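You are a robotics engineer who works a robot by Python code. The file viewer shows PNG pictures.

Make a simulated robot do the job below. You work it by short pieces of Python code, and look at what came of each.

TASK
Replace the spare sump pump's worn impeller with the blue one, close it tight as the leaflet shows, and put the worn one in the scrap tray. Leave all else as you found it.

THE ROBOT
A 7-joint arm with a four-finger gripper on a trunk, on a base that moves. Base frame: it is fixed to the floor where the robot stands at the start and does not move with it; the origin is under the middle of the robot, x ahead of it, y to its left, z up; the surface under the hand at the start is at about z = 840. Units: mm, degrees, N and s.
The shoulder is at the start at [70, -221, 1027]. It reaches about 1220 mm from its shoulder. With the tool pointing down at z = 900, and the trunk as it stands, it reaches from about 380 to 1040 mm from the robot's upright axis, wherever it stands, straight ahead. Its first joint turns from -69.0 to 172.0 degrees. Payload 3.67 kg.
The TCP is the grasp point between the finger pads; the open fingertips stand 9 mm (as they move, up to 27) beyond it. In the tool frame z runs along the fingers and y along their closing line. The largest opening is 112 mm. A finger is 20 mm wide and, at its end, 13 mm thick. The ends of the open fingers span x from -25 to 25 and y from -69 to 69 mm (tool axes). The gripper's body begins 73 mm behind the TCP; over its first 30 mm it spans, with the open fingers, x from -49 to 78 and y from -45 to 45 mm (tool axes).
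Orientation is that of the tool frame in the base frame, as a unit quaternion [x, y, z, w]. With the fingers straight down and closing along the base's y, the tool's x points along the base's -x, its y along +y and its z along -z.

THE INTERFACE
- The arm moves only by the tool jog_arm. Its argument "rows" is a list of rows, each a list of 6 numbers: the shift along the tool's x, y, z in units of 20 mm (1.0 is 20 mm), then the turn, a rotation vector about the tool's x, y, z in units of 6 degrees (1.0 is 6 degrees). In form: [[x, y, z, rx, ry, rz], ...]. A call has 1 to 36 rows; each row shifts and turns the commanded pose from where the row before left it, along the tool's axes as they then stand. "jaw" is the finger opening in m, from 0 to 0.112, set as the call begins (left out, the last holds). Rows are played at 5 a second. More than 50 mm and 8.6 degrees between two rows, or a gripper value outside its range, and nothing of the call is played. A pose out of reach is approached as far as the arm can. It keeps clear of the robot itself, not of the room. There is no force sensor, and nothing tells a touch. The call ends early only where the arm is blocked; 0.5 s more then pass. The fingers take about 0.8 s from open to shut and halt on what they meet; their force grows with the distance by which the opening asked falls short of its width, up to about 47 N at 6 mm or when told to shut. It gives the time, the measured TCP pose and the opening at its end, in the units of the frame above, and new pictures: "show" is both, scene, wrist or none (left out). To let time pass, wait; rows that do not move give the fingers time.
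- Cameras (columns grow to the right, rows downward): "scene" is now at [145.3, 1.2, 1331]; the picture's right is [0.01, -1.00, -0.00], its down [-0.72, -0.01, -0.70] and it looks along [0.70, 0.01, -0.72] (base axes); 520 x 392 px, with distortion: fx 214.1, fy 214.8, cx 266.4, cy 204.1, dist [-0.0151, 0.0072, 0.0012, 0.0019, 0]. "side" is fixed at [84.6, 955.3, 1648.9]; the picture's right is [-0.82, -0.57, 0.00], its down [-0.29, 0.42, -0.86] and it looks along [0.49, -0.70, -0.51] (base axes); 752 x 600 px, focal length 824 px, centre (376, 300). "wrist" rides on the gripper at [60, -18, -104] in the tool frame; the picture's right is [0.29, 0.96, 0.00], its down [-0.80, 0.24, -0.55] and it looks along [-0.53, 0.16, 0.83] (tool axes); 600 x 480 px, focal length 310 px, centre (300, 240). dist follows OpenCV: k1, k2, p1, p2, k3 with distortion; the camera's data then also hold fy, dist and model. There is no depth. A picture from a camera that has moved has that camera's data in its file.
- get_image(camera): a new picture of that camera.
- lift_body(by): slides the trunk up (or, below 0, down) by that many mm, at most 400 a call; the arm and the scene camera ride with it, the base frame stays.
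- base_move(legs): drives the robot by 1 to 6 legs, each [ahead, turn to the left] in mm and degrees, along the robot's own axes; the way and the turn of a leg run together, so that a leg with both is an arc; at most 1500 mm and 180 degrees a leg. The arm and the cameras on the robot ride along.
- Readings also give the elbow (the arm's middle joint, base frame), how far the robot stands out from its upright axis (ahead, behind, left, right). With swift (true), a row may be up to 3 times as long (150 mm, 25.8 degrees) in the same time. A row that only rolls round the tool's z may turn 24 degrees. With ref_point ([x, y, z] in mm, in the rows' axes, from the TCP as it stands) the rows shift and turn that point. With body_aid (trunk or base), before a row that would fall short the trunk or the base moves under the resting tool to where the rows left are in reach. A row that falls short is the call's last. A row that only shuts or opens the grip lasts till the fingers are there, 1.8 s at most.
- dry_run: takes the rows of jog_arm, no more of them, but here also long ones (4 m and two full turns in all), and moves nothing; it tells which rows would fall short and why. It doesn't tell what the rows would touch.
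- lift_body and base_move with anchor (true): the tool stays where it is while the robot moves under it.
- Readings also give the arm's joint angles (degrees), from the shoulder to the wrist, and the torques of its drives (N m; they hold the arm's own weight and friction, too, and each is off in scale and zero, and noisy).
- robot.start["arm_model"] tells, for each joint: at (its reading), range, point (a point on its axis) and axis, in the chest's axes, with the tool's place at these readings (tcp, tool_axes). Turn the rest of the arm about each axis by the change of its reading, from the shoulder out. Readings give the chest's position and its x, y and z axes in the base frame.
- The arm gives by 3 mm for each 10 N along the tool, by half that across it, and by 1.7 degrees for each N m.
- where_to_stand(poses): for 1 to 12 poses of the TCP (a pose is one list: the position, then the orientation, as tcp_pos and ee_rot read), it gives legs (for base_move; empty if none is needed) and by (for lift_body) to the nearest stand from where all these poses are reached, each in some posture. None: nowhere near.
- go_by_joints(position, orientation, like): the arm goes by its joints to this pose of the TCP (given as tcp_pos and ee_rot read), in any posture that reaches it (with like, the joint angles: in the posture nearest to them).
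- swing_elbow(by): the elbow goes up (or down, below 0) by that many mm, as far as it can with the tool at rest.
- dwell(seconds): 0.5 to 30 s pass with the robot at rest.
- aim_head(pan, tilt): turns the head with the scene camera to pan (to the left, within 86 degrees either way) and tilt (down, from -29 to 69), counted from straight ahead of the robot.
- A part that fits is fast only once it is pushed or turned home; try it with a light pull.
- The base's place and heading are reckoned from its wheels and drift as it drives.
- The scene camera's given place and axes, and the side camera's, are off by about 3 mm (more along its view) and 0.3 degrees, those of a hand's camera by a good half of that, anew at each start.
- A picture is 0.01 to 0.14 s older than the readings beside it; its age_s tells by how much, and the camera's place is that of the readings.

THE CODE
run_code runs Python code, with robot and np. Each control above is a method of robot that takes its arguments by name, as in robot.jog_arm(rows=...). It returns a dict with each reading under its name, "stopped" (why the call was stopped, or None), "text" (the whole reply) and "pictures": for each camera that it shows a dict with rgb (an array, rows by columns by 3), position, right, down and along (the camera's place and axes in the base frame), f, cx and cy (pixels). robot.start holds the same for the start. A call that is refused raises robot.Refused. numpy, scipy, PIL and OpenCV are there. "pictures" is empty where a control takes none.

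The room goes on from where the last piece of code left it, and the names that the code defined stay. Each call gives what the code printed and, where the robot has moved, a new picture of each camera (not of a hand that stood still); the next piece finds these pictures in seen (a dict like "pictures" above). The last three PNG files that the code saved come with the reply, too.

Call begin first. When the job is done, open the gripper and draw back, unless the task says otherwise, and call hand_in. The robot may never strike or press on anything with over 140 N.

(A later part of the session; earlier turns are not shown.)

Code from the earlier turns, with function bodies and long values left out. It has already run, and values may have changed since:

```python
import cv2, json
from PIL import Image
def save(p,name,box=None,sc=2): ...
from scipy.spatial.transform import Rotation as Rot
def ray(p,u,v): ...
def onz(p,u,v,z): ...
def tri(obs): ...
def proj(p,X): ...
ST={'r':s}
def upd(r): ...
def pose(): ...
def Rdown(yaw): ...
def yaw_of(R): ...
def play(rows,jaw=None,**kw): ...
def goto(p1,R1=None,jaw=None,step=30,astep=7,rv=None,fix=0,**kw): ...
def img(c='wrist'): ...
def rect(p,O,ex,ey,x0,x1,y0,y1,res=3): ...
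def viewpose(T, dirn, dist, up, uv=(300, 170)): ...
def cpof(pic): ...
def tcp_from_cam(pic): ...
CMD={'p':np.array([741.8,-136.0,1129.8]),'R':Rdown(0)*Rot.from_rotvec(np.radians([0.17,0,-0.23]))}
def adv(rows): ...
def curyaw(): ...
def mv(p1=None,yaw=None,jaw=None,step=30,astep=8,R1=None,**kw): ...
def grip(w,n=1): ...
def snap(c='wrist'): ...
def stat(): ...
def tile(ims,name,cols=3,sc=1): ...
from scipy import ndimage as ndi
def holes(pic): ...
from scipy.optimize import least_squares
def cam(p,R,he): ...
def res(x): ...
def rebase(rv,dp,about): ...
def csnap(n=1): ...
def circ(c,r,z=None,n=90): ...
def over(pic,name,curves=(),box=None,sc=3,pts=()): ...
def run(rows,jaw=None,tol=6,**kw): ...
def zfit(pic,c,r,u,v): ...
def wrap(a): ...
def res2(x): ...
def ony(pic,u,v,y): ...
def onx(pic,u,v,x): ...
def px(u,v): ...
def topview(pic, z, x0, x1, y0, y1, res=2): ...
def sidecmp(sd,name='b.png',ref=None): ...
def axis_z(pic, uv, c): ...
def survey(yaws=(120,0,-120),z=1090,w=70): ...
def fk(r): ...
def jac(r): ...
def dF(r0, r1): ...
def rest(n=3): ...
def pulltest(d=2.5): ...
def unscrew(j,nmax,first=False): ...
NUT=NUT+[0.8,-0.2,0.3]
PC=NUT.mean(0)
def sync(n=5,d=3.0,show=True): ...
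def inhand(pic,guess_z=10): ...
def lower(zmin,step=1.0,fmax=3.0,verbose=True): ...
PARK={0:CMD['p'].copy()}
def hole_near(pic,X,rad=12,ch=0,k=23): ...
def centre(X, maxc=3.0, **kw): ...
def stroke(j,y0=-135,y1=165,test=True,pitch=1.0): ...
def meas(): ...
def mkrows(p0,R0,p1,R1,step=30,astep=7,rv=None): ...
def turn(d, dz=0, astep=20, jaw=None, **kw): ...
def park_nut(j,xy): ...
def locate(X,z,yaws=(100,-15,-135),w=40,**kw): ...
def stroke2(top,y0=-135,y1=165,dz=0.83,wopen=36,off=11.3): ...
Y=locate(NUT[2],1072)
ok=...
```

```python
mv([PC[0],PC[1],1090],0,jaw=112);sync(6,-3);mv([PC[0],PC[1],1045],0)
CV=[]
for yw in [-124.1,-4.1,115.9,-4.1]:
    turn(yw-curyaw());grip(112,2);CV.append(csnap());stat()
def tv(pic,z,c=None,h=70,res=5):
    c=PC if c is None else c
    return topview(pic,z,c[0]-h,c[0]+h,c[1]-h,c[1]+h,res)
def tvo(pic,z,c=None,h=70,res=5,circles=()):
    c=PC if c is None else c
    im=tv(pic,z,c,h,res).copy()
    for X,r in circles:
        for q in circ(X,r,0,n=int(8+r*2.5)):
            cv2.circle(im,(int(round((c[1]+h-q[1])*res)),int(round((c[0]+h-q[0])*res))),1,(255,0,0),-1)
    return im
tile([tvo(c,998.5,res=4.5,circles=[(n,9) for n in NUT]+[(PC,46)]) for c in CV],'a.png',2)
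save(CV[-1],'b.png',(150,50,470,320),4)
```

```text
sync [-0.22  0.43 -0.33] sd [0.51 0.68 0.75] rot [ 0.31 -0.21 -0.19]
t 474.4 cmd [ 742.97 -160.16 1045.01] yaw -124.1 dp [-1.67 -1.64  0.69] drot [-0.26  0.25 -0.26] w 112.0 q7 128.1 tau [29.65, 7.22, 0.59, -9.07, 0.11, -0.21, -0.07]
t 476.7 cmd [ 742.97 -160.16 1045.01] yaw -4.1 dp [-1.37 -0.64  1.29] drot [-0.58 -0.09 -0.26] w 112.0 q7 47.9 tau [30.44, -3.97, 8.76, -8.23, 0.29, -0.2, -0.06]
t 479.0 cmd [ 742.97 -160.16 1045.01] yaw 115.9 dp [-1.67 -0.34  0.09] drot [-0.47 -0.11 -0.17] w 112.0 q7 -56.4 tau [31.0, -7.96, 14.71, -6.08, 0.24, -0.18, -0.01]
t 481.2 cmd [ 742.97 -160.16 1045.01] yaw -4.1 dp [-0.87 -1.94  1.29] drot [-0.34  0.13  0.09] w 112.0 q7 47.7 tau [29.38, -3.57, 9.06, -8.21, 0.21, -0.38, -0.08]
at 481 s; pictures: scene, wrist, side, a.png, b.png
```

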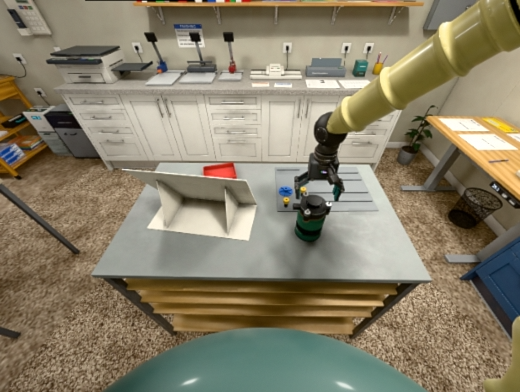

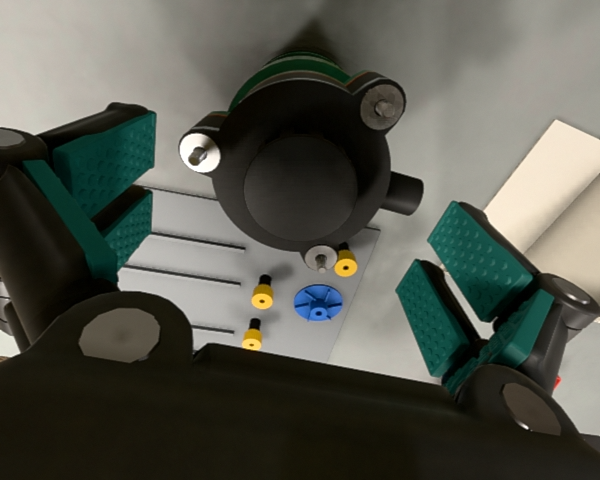

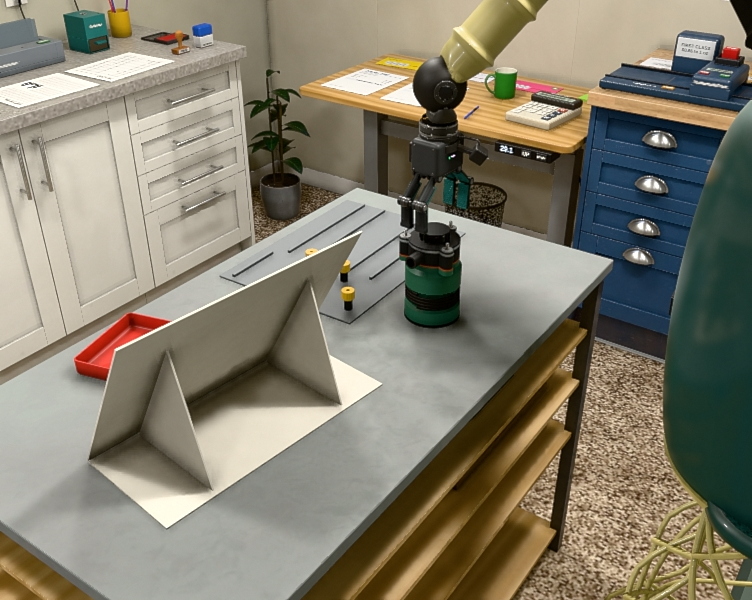

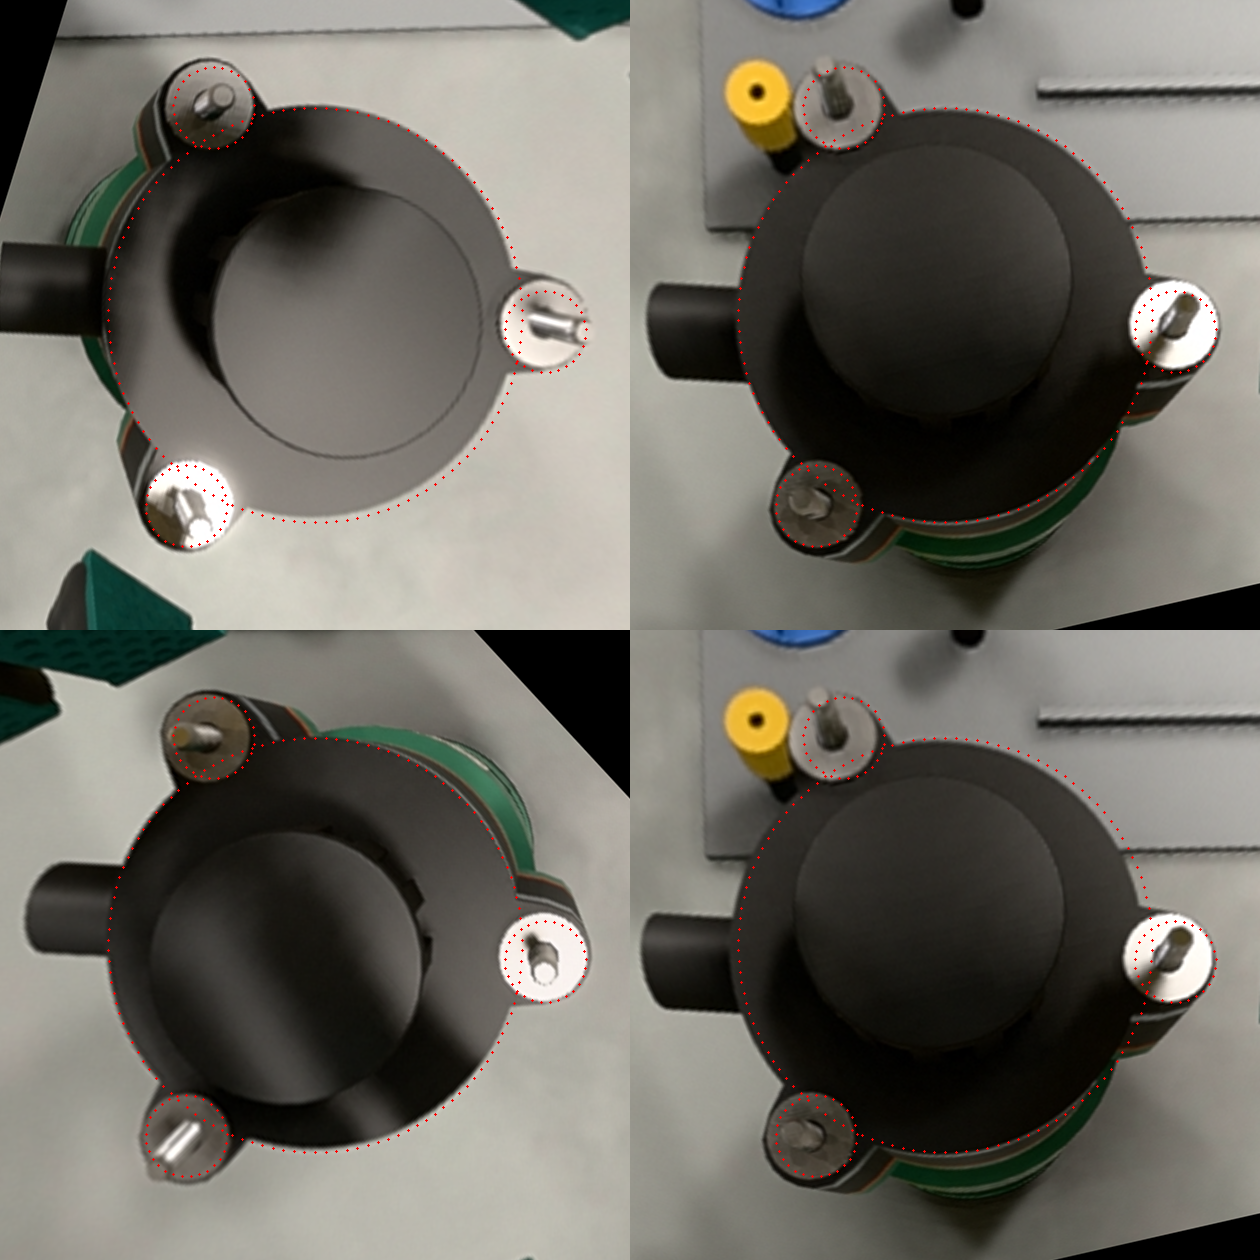

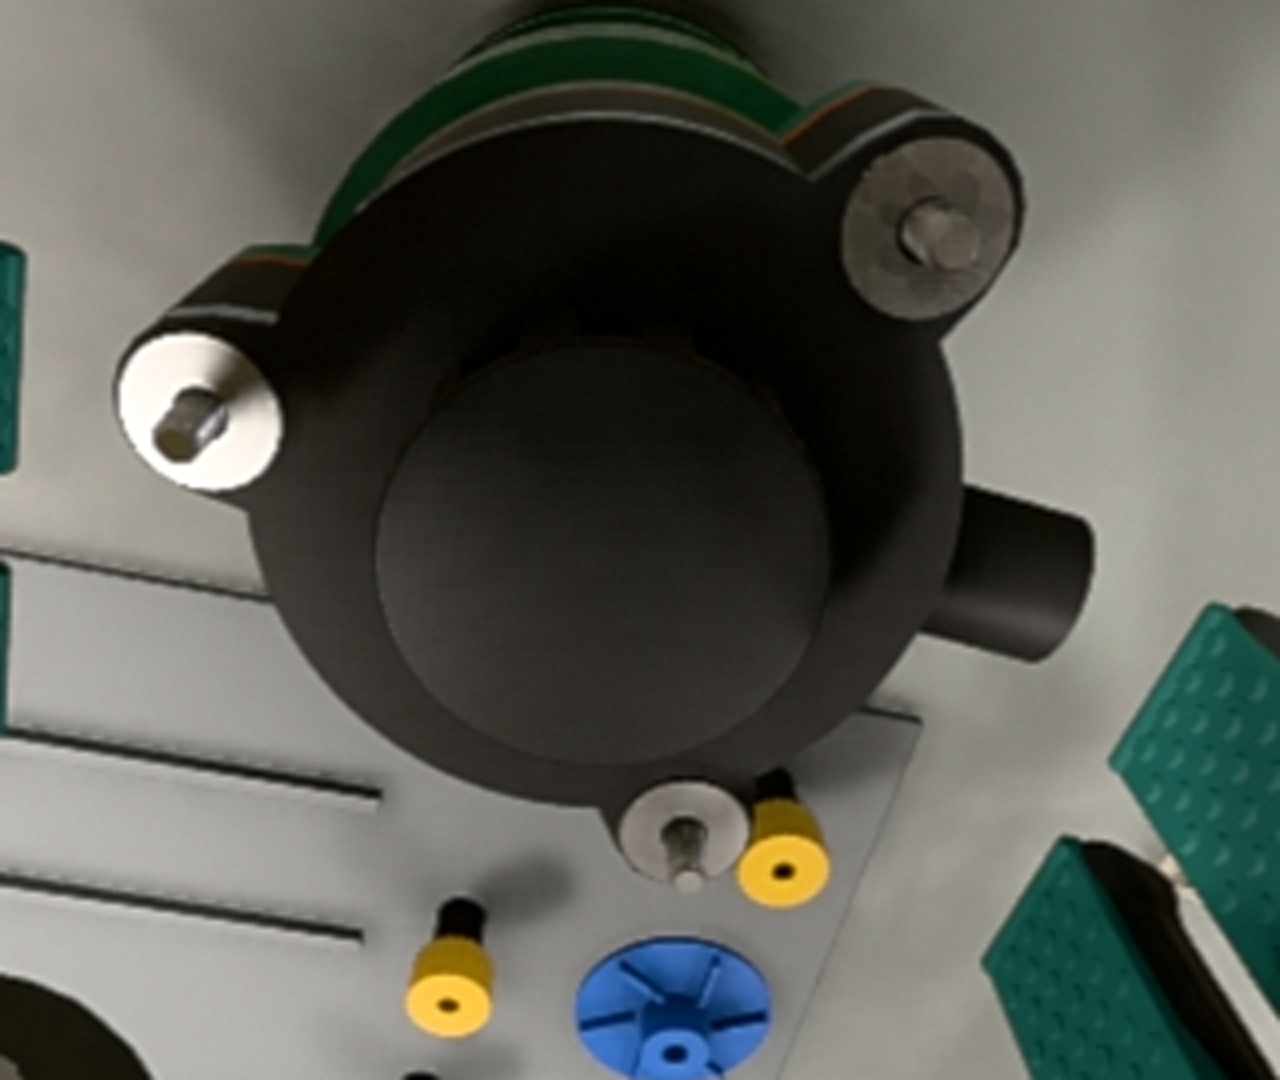

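```python
def rotfix(rv): CMD['R']=Rot.from_rotvec(np.radians(rv))*CMD['R']
rotfix([-0.35,0.05,-0.12])
def sync(n=5,d=3.0,show=True):
    ds=[];rs=[]
    for i in range(n):
        mv(CMD['p']+[0,0,d]);pic=snap()
        pc,Rc=tcp_from_cam(pic)
        ds+=[pic['tcp']-CMD['p'],pc-CMD['p']];rs+=[(pic['R']*CMD['R'].inv()).as_rotvec(),(Rc*CMD['R'].inv()).as_rotvec()]
    m=np.mean(ds,0);mr=np.mean(rs,0)
    if show: print('sync',m,'sd',np.std(ds,0),'rot (not applied)',np.degrees(mr))
    CMD['p']=CMD['p']+m
def edgepts(pic,c,r,z,span=2.5,n=120,arc=None,sign=0):
    a=np.linspace(0,2*np.pi,n,endpoint=False) if arc is None else np.radians(np.linspace(*arc,n))
    rr=np.arange(r-span,r+span+1e-6,0.1)
    X=np.stack([c[0]+np.outer(np.cos(a),rr),c[1]+np.outer(np.sin(a),rr),np.full((n,len(rr)),z)],-1)
    uv=proj(pic,X.reshape(-1,3)).astype(np.float32).reshape(n,len(rr),2)
    im=np.sqrt(pic['rgb'].astype(np.float32))
    pr=cv2.remap(im,uv[...,0]-.5,uv[...,1]-.5,cv2.INTER_CUBIC)
    g=ndi.gaussian_filter1d(pr,3,axis=1,order=1)
    g=np.linalg.norm(g,axis=2) if sign==0 else np.clip(sign*g.sum(2),0,None)
    k=g[:,3:-3].argmax(1)+3;st=g[np.arange(n),k]
    return np.stack([c[0]+np.cos(a)*rr[k],c[1]+np.sin(a)*rr[k]],1),st
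def fitcirc(pic,c,r,z,span=2.5,free_r=True,**kw):
    c=np.array(c[:2],float)
    for sp in (span,1.2):
        P,st=edgepts(pic,c,r,z,sp,**kw);w=np.clip(st/np.percentile(st,60),0,1)
        f=lambda x:(np.hypot(*(P-x[:2]).T)-(x[2] if free_r else r))*w
        so=least_squares(f,[c[0],c[1],r],loss='cauchy',f_scale=.15);c=so.x[:2]
        if free_r: r=so.x[2]
    return np.array([c[0],c[1],r,np.mean(np.abs(so.fun)<.25)])
for c in CV:
    print('dome',fitcirc(c,PC,26.5,1014.3),'rim',fitcirc(c,PC,46,997))
    print('   washers',[fitcirc(c,n,10,998.6) for n in NUT])
```

```text
dome [ 743.96 -160.39   26.94    0.8 ] rim [ 743.77 -159.57   46.26    0.88]
   washers [array([ 700.6 , -131.76,   10.13,    0.69]), array([ 741.18, -210.75,    9.56,    0.95]), array([ 790.15, -136.42,   10.1 ,    0.81])]
dome [ 743.8  -159.53   26.78    0.78] rim [ 743.55 -159.46   46.17    0.88]
   washers [array([ 700.21, -131.75,   10.52,    0.72]), array([ 740.89, -210.77,    9.81,    1.  ]), array([ 789.52, -136.19,    9.75,    0.97])]
dome [ 742.85 -159.09   27.11    0.98] rim [ 743.35 -159.22   46.28    0.8 ]
   washers [array([ 699.98, -131.28,   10.16,    0.82]), array([ 740.49, -210.69,    9.77,    1.  ]), array([ 789.31, -135.57,    9.96,    0.78])]
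dome [ 743.34 -158.09   26.83    0.84] rim [ 743.15 -158.12   46.3     0.91]
   washers [array([ 699.87, -130.06,   10.47,    0.63]), array([ 740.18, -209.49,    9.84,    1.  ]), array([ 789.33, -135.03,    9.78,    0.93])]
at 481 s; pictures: none, as the robot has not moved
```

```python
YC=-4.1
mv([PC[0],PC[1],1050],YC);grip(63,2)
def dome(c=None):
    c=c or csnap();return fitcirc(c,CMD['p'],26.8,1014.3,span=3,free_r=False),c
d,c=dome();print(d)
mv([d[0],d[1],1036],step=8);grip(63,1);d,c=dome();print(d,CMD['p'])
mv([d[0],d[1],1027],step=5);grip(63,1);d,c=dome();print(d,CMD['p']);stat()
over(c,'a.png',[circ(d,26.8,1014.3)],box=(130,60,480,320),sc=3)
```

```text
[ 743.67 -159.57   26.8     0.62]
[ 743.14 -159.52   26.8     0.62] [ 743.67 -159.56 1036.01]
[ 743.   -159.46   26.8     0.53] [ 743.17 -159.56 1027.01]
t 485.0 cmd [ 743.17 -159.56 1027.01] yaw -4.1 dp [-0.57 -0.14  0.59] drot [ 0.23 -0.12  0.2 ] w 62.3 q7 48.5 tau [30.28, -3.46, 8.71, -7.87, 0.21, -0.26, -0.03]
at 485 s; pictures: scene, wrist, side, a.png
```

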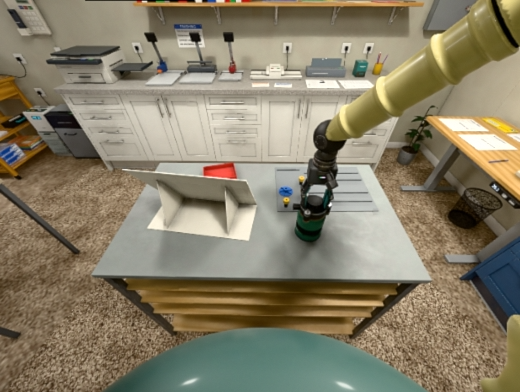

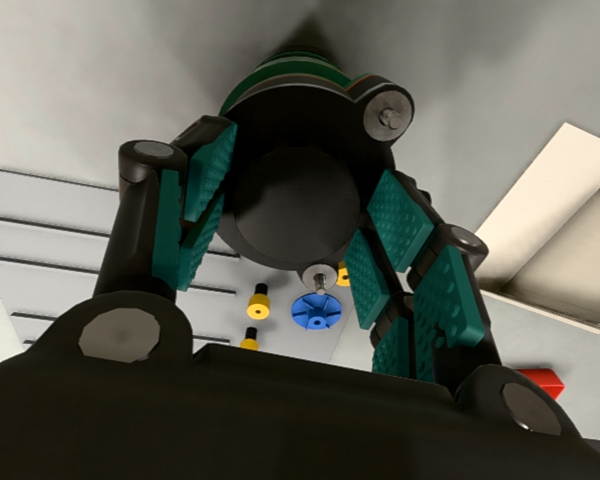

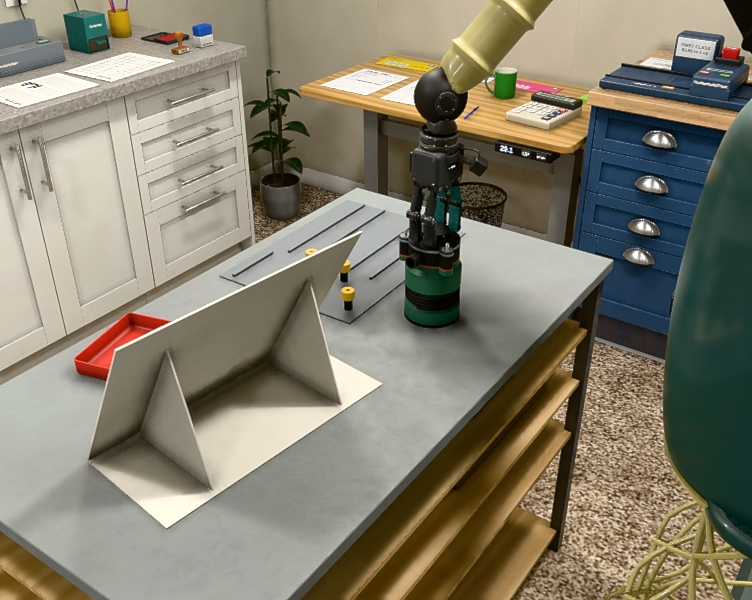

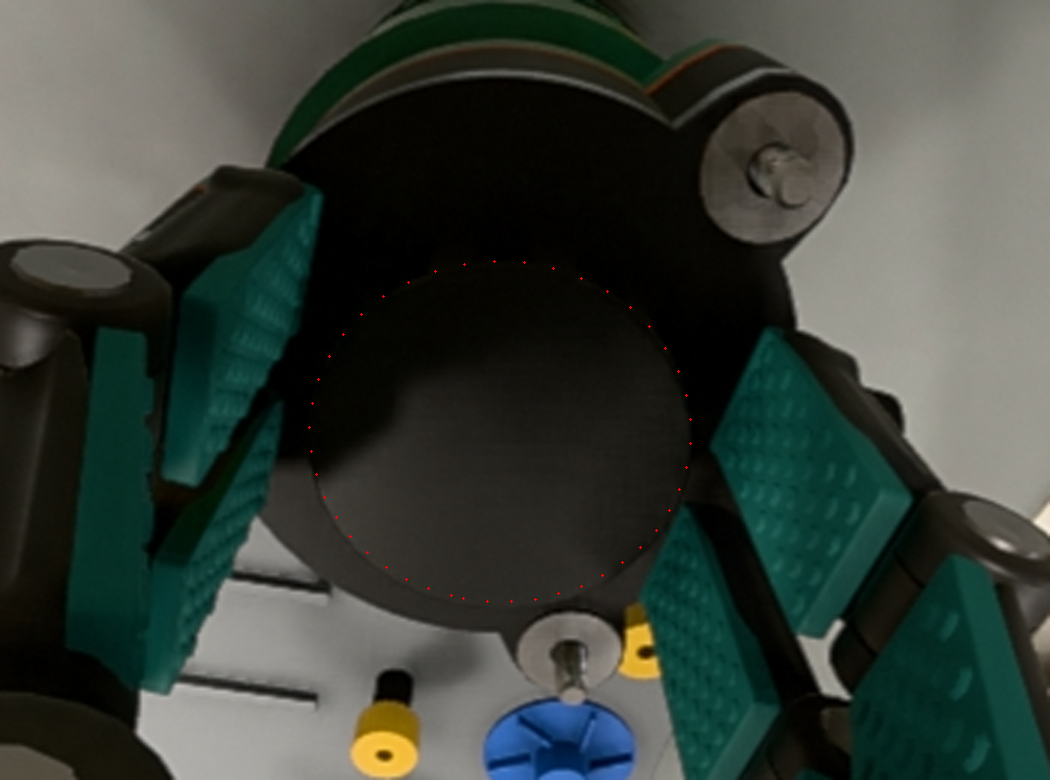

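```python
COV0=csnap();r0=rest(2);grip(54,2);stat();grip(0,2);r1=rest(2);print(dF(r0,r1));stat()
COVUP=[csnap()]
for i in range(5):
    mv(CMD['p']+[0,0,2]);r=rest(1);F=dF(r0,r);print(CMD['p'][2],r['tcp_pos'],F);COVUP.append(csnap())
    if F[2]>6: break
tile([cv2.resize(c['rgb'][50:320,200:440],None,fx=2,fy=2,interpolation=cv2.INTER_CUBIC) for c in COVUP],'a.png',3)
sidecmp(snap('side'))
```

```text
t 486.4 cmd [ 743.17 -159.56 1027.01] yaw -4.1 dp [-0.87  0.06 -0.01] drot [ 0.23 -0.12  0.2 ] w 53.8 q7 48.5 tau [30.0, -2.56, 8.85, -7.38, 0.22, -0.21, -0.01]
[ 0.21  0.54  0.41 -0.18  0.05 -0.07]
t 488.1 cmd [ 743.17 -159.56 1027.01] yaw -4.1 dp [-1.07 -1.14  0.09] drot [0.23 0.11 0.2 ] w 51.9 q7 48.3 tau [30.54, -3.12, 9.57, -7.89, 0.11, -0.39, -0.03]
1029.0067641276182 [741.6, -160.5, 1028.9] [ 0.73  0.33  0.63 -0.08  0.18 -0.04]
1031.0067641276182 [742.3, -160.5, 1030.9] [ 1.07 -0.02  0.49 -0.    0.22 -0.03]
1033.0067641276182 [742.0, -160.2, 1033.2] [ 0.35 -0.04  0.   -0.06  0.08 -0.02]
1035.0067641276182 [742.6, -159.9, 1034.6] [ 0.39 -0.17  1.07 -0.02 -0.03 -0.09]
1037.0067641276182 [743.6, -161.2, 1038.1] [ 0.73  0.94  0.07 -0.24  0.2   0.05]
at 492 s; pictures: scene, wrist, side, a.png, b.png
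```

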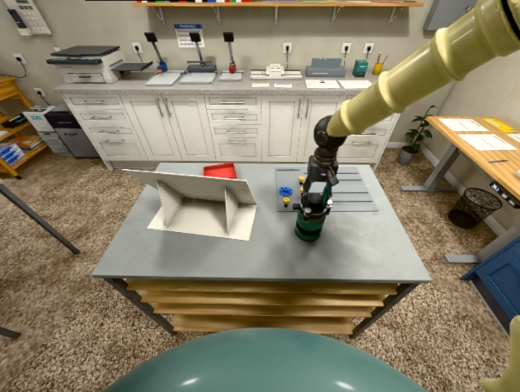

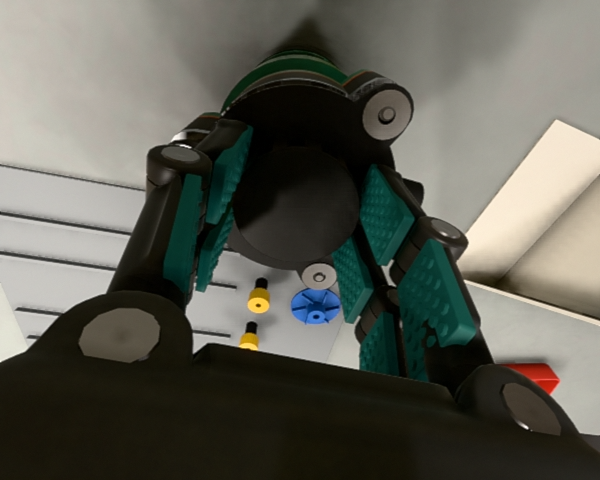

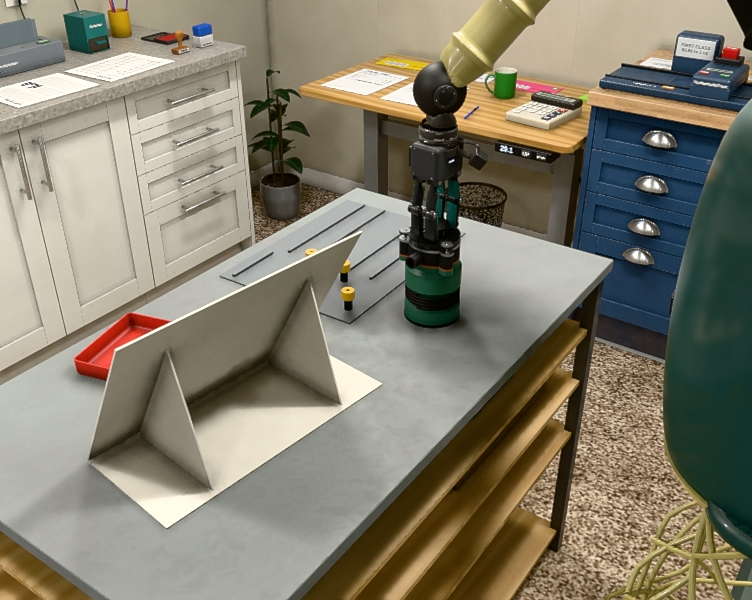

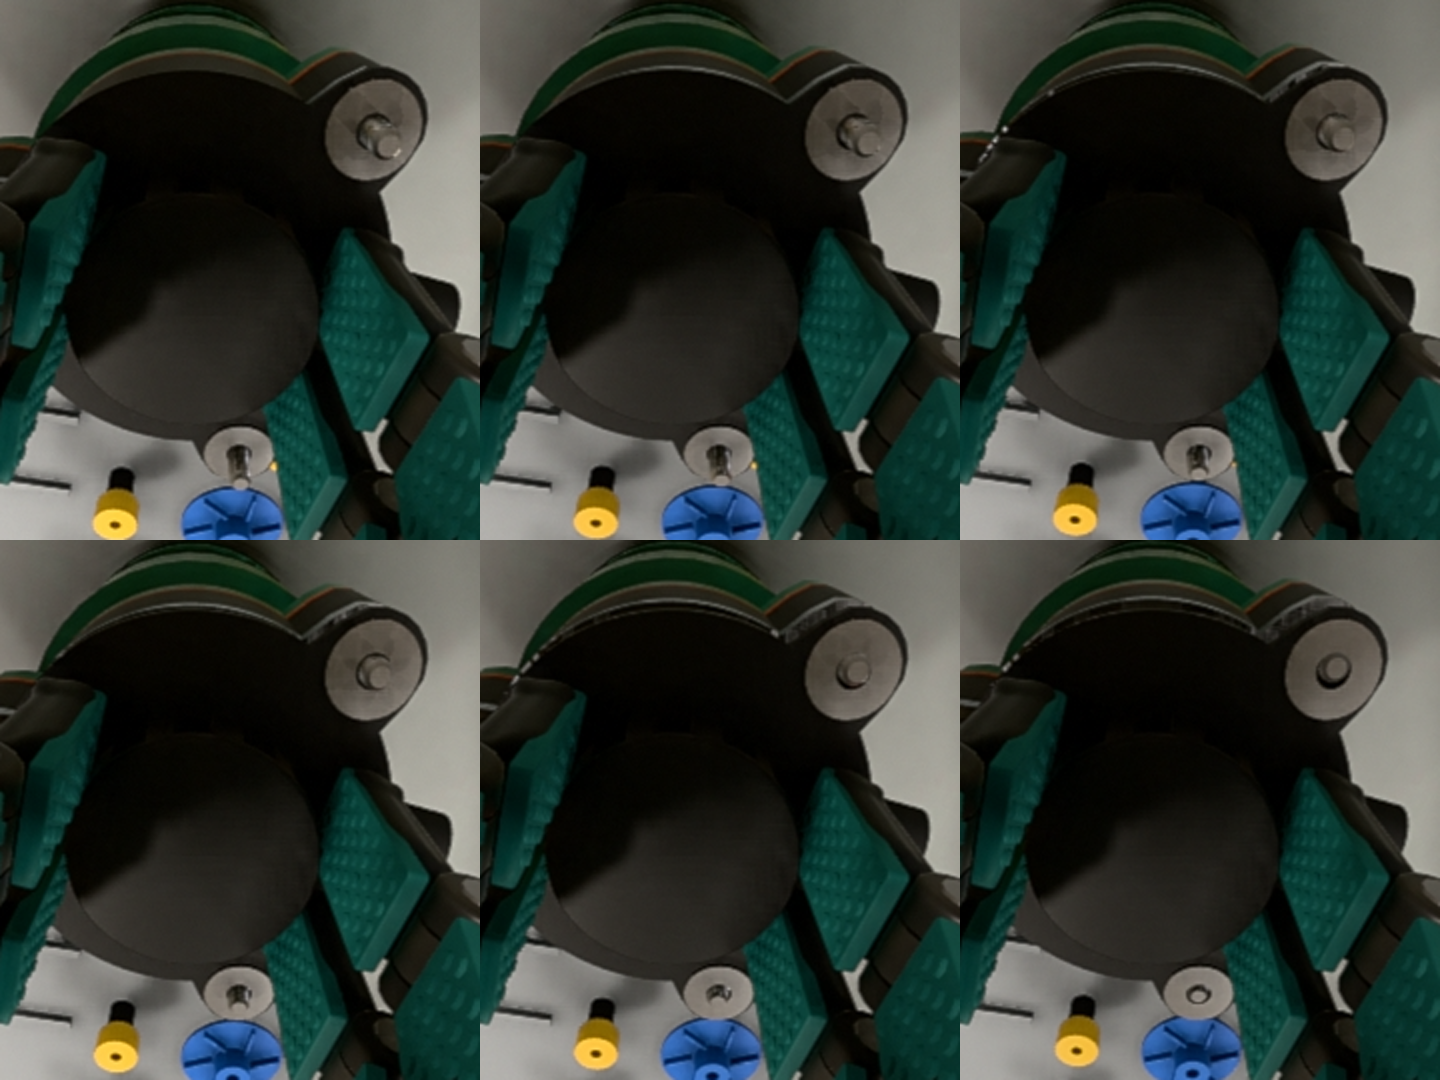

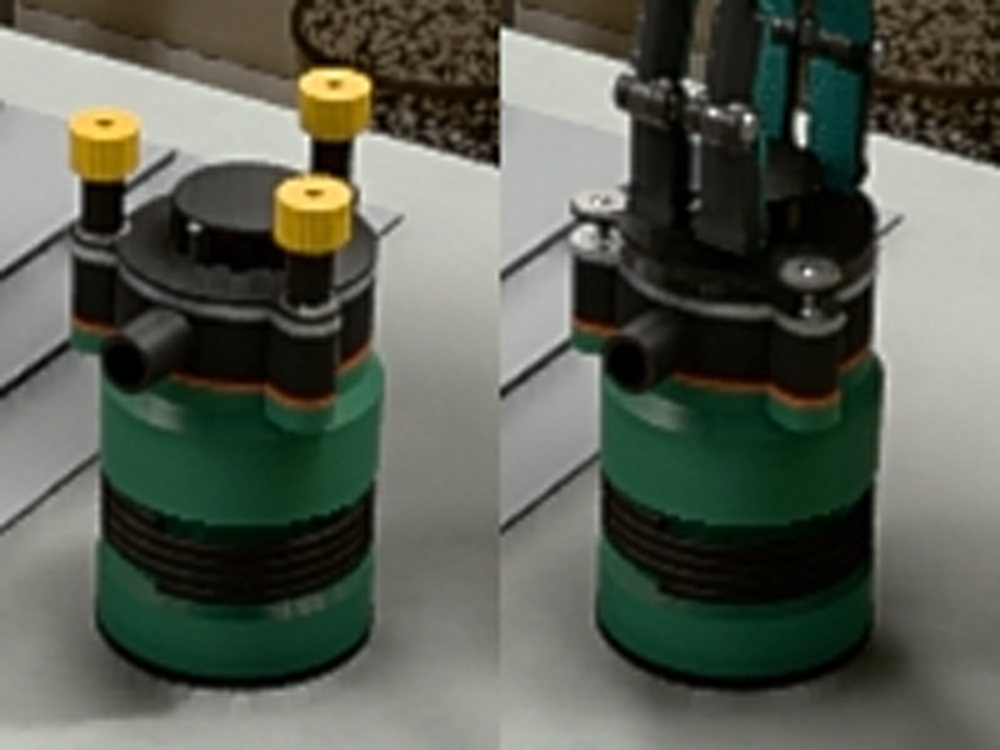

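```python
def smooth(p1,vmax=12.0,acc=3.0,**kw):
    # straight move with a speed ramp (mm per row)
    d=np.array(p1,float)-CMD['p'];L=np.linalg.norm(d)
    if L<0.05: return
    n=1
    while True:
        v=np.minimum(vmax,acc*np.minimum(np.arange(1,n+1),np.arange(n,0,-1)))
        if v.sum()>=L: break
        n+=1
    cum=np.round(np.outer(np.r_[0,np.cumsum(v)]/v.sum(),d),1)
    rows=[[float(x) for x in CMD['R'].inv().apply(cum[i+1]-cum[i])/20]+[0,0,0] for i in range(n)]
    return run(rows,**kw)
for i in range(5):
    mv(CMD['p']+[0,0,2]);r=rest(1);F=dF(r0,r);print(CMD['p'][2],r['tcp_pos'],F);COVUP.append(csnap())
smooth(CMD['p']+[0,0,25]);COVUP.append(csnap())
smooth([932,-400,CMD['p'][2]],vmax=16);smooth([932,-400,905],vmax=16);grip(0,1)
a=csnap();stat()
tile([cv2.resize(c['rgb'][50:320,200:440],None,fx=2,fy=2,interpolation=cv2.INTER_CUBIC) for c in COVUP[6:]],'a.png',3)
Image.fromarray(tvo(a,849,CMD['p'],h=110,res=4,circles=[(CMD['p'],46)])).save('b.png')
```

```text
1039.0067641276182 [744.3, -160.4, 1038.7] [ 1.08  0.94 -1.36 -0.15  0.15 -0.05]
1041.0067641276182 [741.7, -160.9, 1041.2] [ 1.53  0.38  0.3  -0.17  0.44 -0.02]
1043.0067641276182 [742.0, -161.0, 1043.0] [ 0.58  0.47 -0.29 -0.24  0.05 -0.01]
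1045.0067641276182 [741.8, -160.0, 1045.8] [ 0.77  0.83 -0.11 -0.27  0.04  0.02]
1047.0067641276182 [741.9, -160.3, 1046.3] [ 1.65  0.83 -0.48 -0.26  0.28  0.03]
t 506.8 cmd [ 931.97 -399.96  905.01] yaw -4.1 dp [ 0.03 -0.84 -0.61] drot [-0.   -0.11  0.09] w 51.9 q7 20.7 tau [39.28, -10.24, 10.76, -8.28, 0.19, -0.34, 0.01]
at 507 s; pictures: scene, wrist, side, a.png, b.png
```

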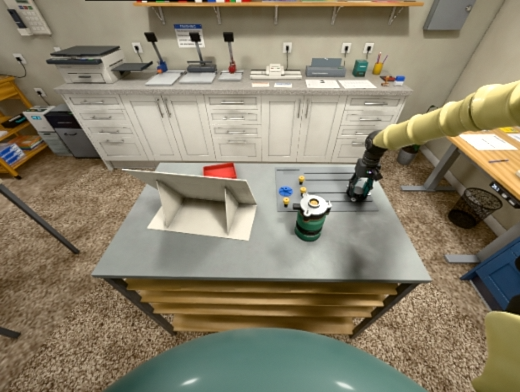

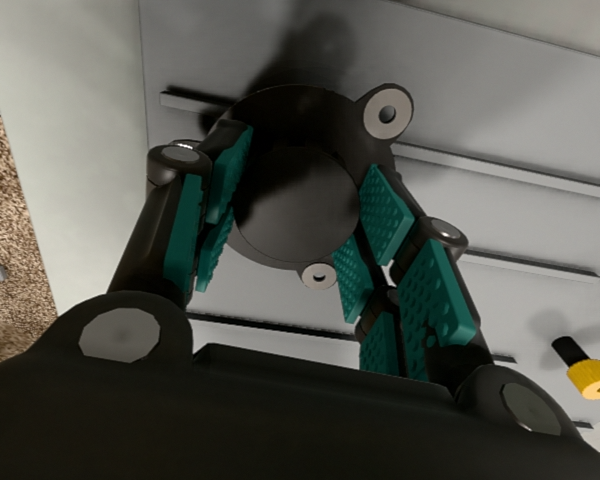

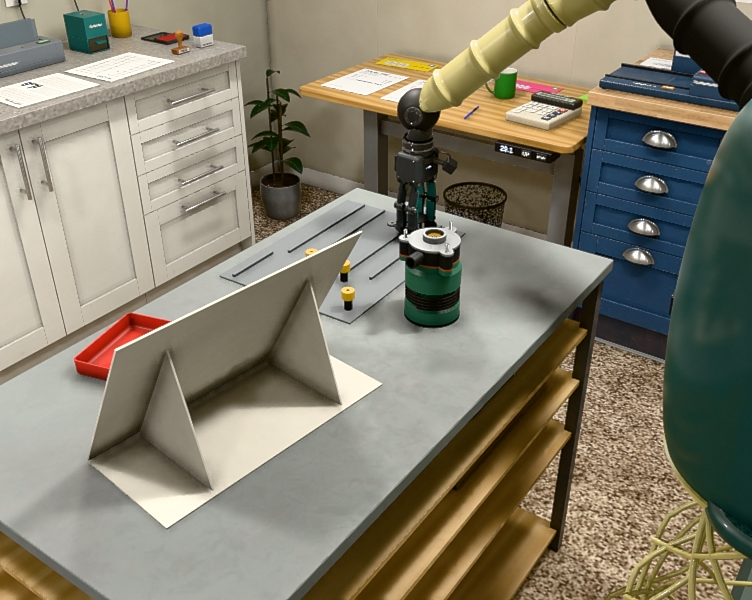

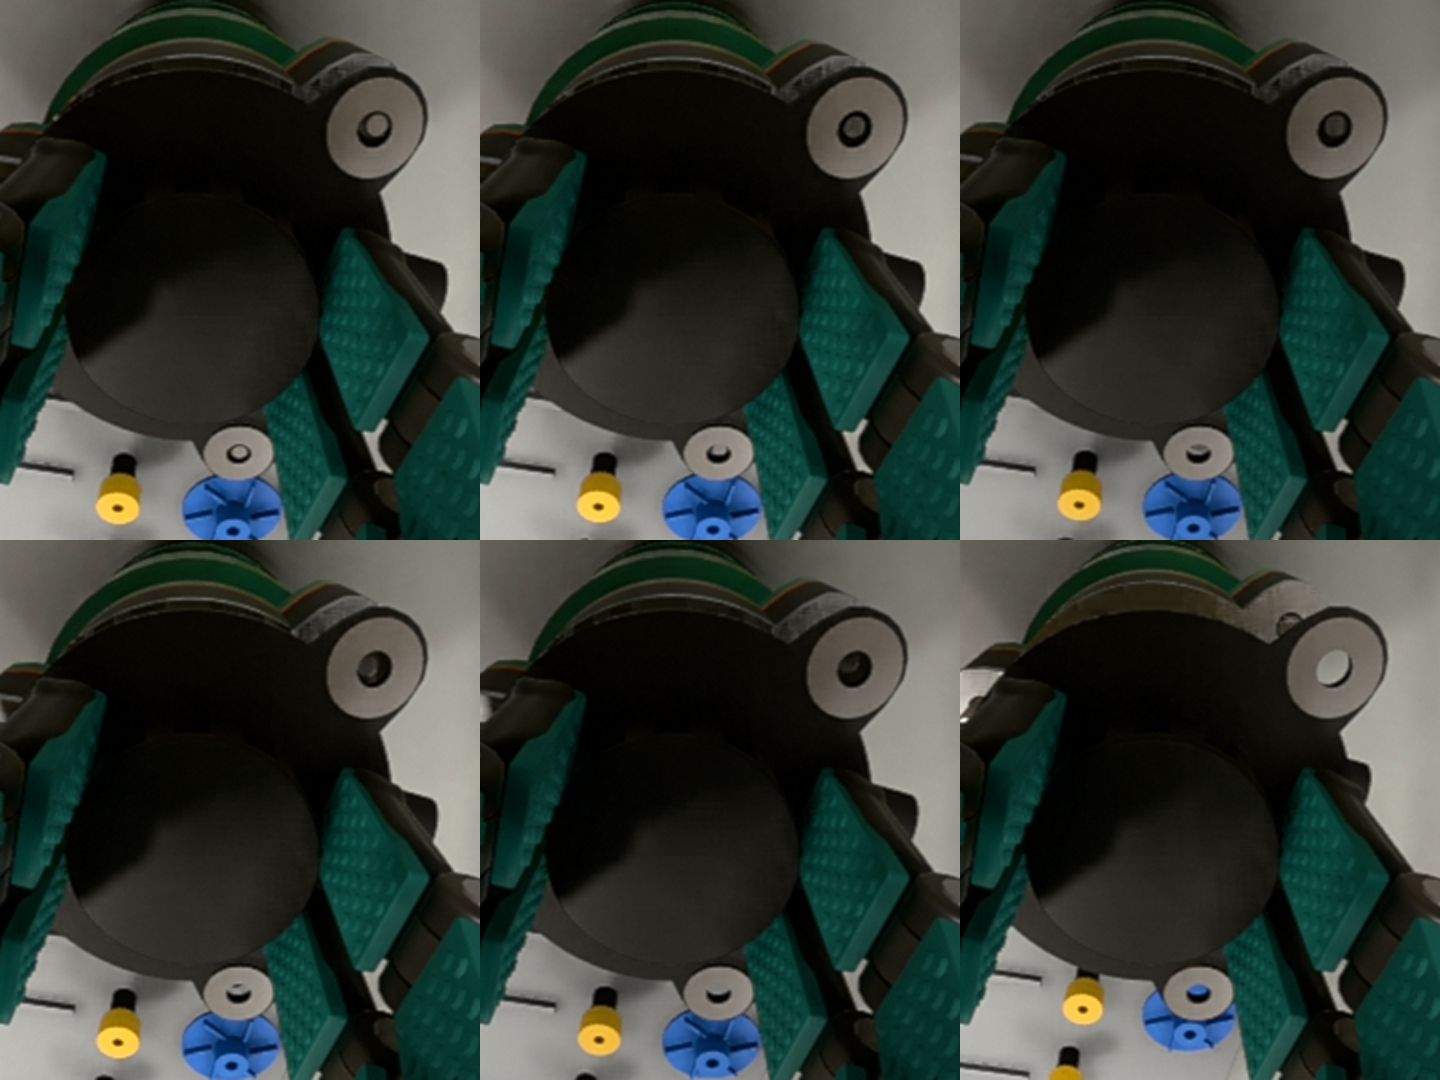

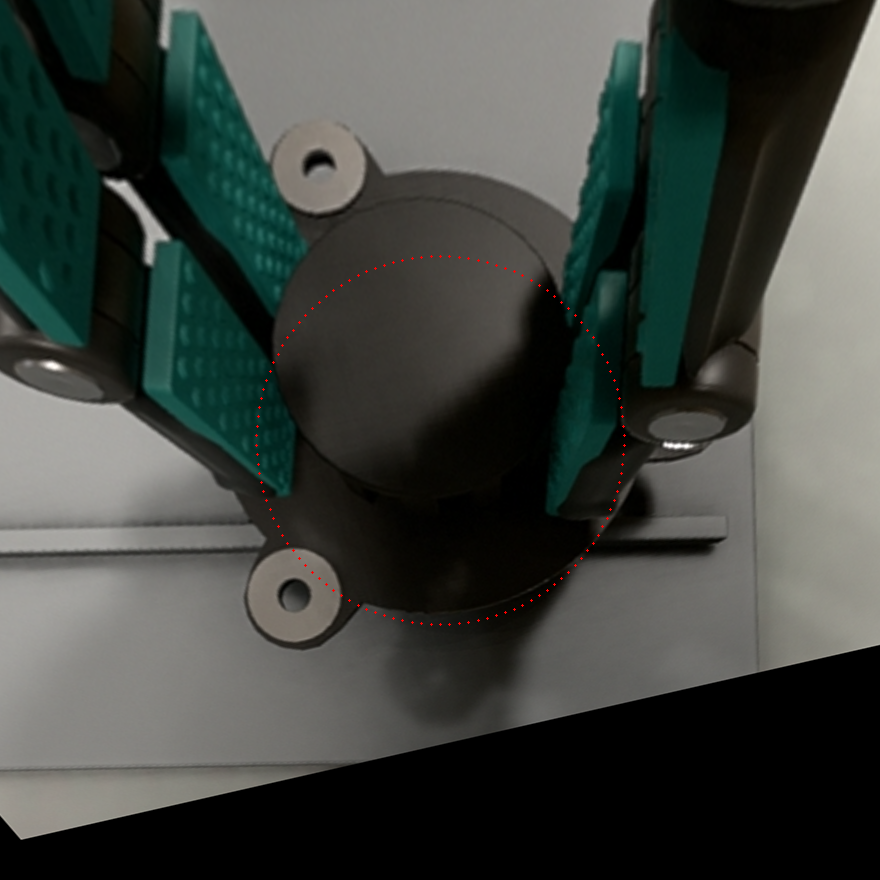

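```python
smooth([937,-400,888],vmax=6,acc=2)
ok=lower(874,step=1.0,fmax=2.5);print(ok)
if ok:
    mv(CMD['p']+[0,0,1.0]);COVP=CMD['p'].copy();COVPIC=csnap()
    grip(53,2);grip(57,1);grip(63,2);stat();b=csnap()
    smooth(CMD['p']+[0,0,35]);grip(112,2);c=csnap()
    tile([cv2.resize(x['rgb'][50:320,150:450],None,fx=2,fy=2,interpolation=cv2.INTER_CUBIC) for x in (COVPIC,b)],'a.png',2)
    Image.fromarray(tvo(c,COVP[2]-28.4,COVP,h=75,res=6,circles=[(COVP,46)])).save('b.png')
```

```text
z 887.0 meas 886.1 F [0.39 0.09 0.3 ]
  z 886.0 meas 884.9 F [-0.41  1.21 -0.65]
  z 885.0 meas 884.9 F [-0.44 -0.54 -1.66]
  z 884.0 meas 885.9 F [ 0.73 -0.15 -2.22]
  z 883.0 meas 885.9 F [-0.79 -0.87 -3.32]
True
t 515.8 cmd [ 936.97 -399.96  884.01] yaw -4.1 dp [-0.17  0.16  0.19] drot [0.01 0.23 0.09] w 62.4 q7 20.0 tau [39.34, -9.62, 10.58, -9.12, 0.19, -0.35, -0.04]
at 519 s; pictures: scene, wrist, side, a.png, b.png
```

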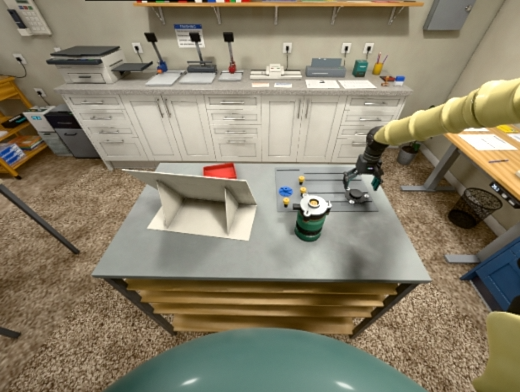

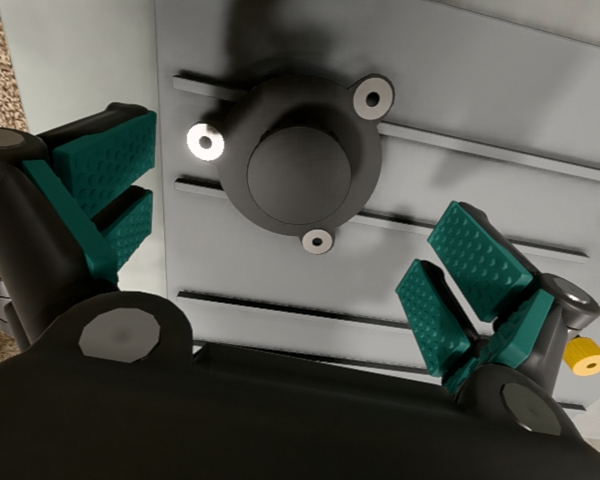

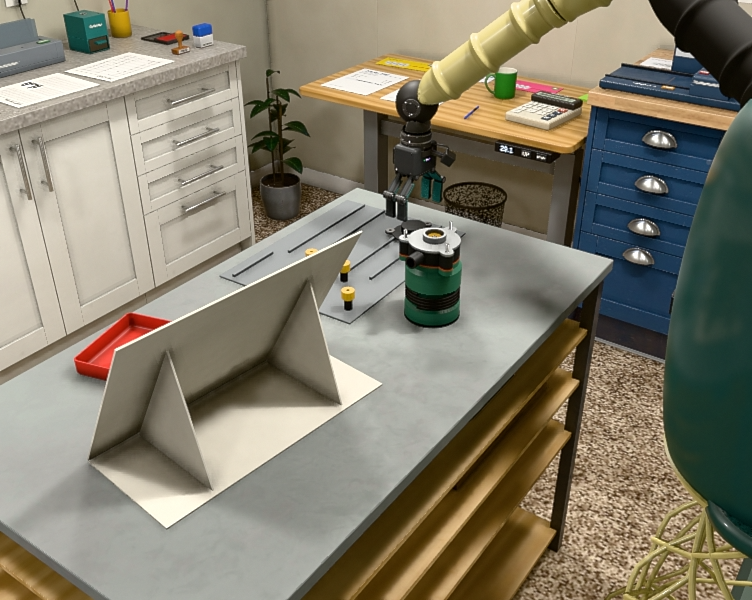

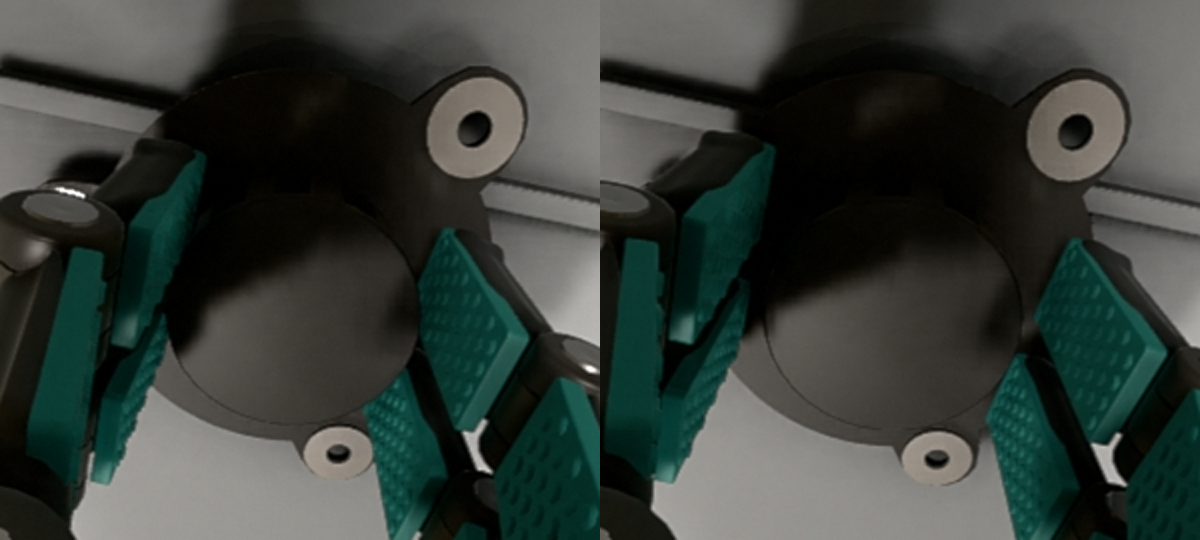

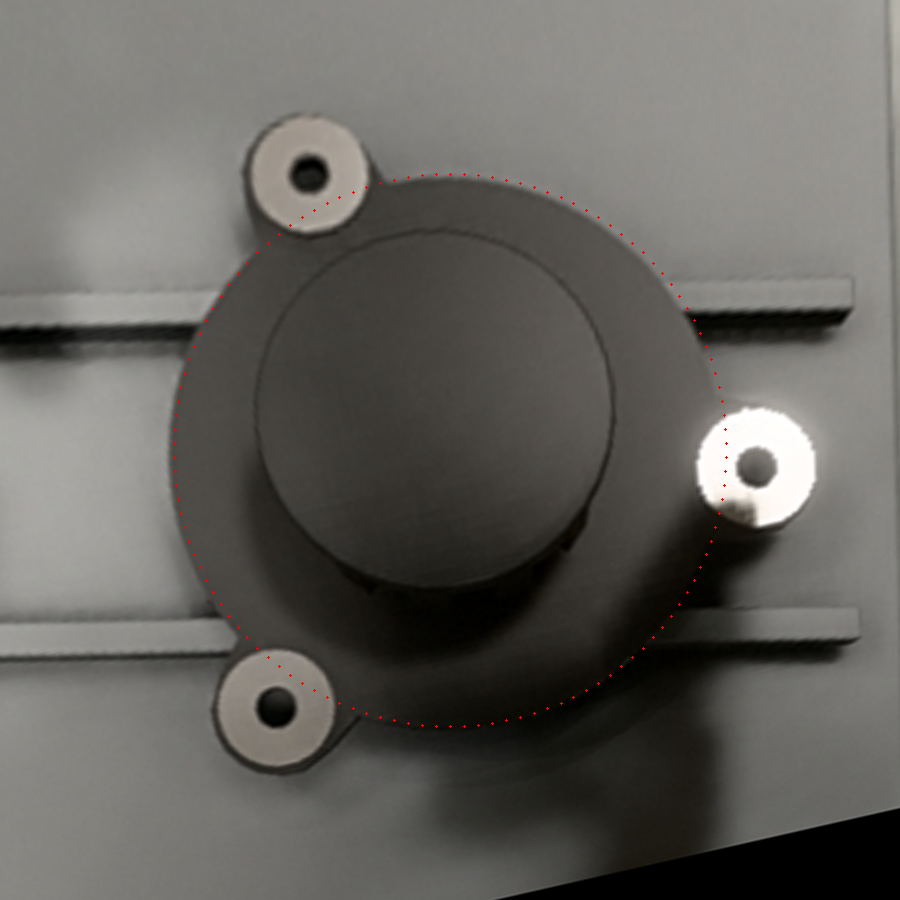

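```python
COVPARK=c
mv(CMD['p']*[1,1,0]+[0,0,1080]);mv([PC[0],PC[1],1075]);sync(5,-3);mv([PC[0],PC[1],1045],YC)
PV=[]
for yw in [-124.1,115.9,-4.1]:
    turn(yw-curyaw());grip(112,2);PV.append(csnap());stat()
tile([tvo(c,993.8,res=4.5,circles=[(n,3) for n in NUT]+[(PC,46)]) for c in PV],'a.png',2)
save(PV[-1],'b.png',(150,50,470,320),4);sidecmp(snap('side'),'c.png')
```

```text
sync [0.61 0.58 0.29] sd [0.51 1.6  0.72] rot (not applied) [ 0.04 -0.15  0.06]
t 529.5 cmd [ 742.99 -160.08 1044.99] yaw -124.1 dp [-0.59 -1.42 -1.19] drot [ 0.3   0.16 -0.21] w 111.9 q7 128.9 tau [29.9, 6.84, 0.76, -8.9, 0.15, -0.28, -0.15]
t 532.9 cmd [ 742.99 -160.08 1044.99] yaw 115.9 dp [-0.79 -1.42 -0.39] drot [-0.    0.    0.09] w 111.9 q7 -56.8 tau [31.63, -7.5, 14.92, -5.59, 0.21, -0.26, 0.07]
t 535.0 cmd [ 742.99 -160.08 1044.99] yaw -4.1 dp [-0.89 -1.22  0.01] drot [ 0.34 -0.13  0.2 ] w 111.9 q7 48.3 tau [29.35, -4.41, 9.41, -8.17, 0.11, -0.47, -0.2]
at 535 s; pictures: scene, wrist, side, a.png, b.png, c.png
```

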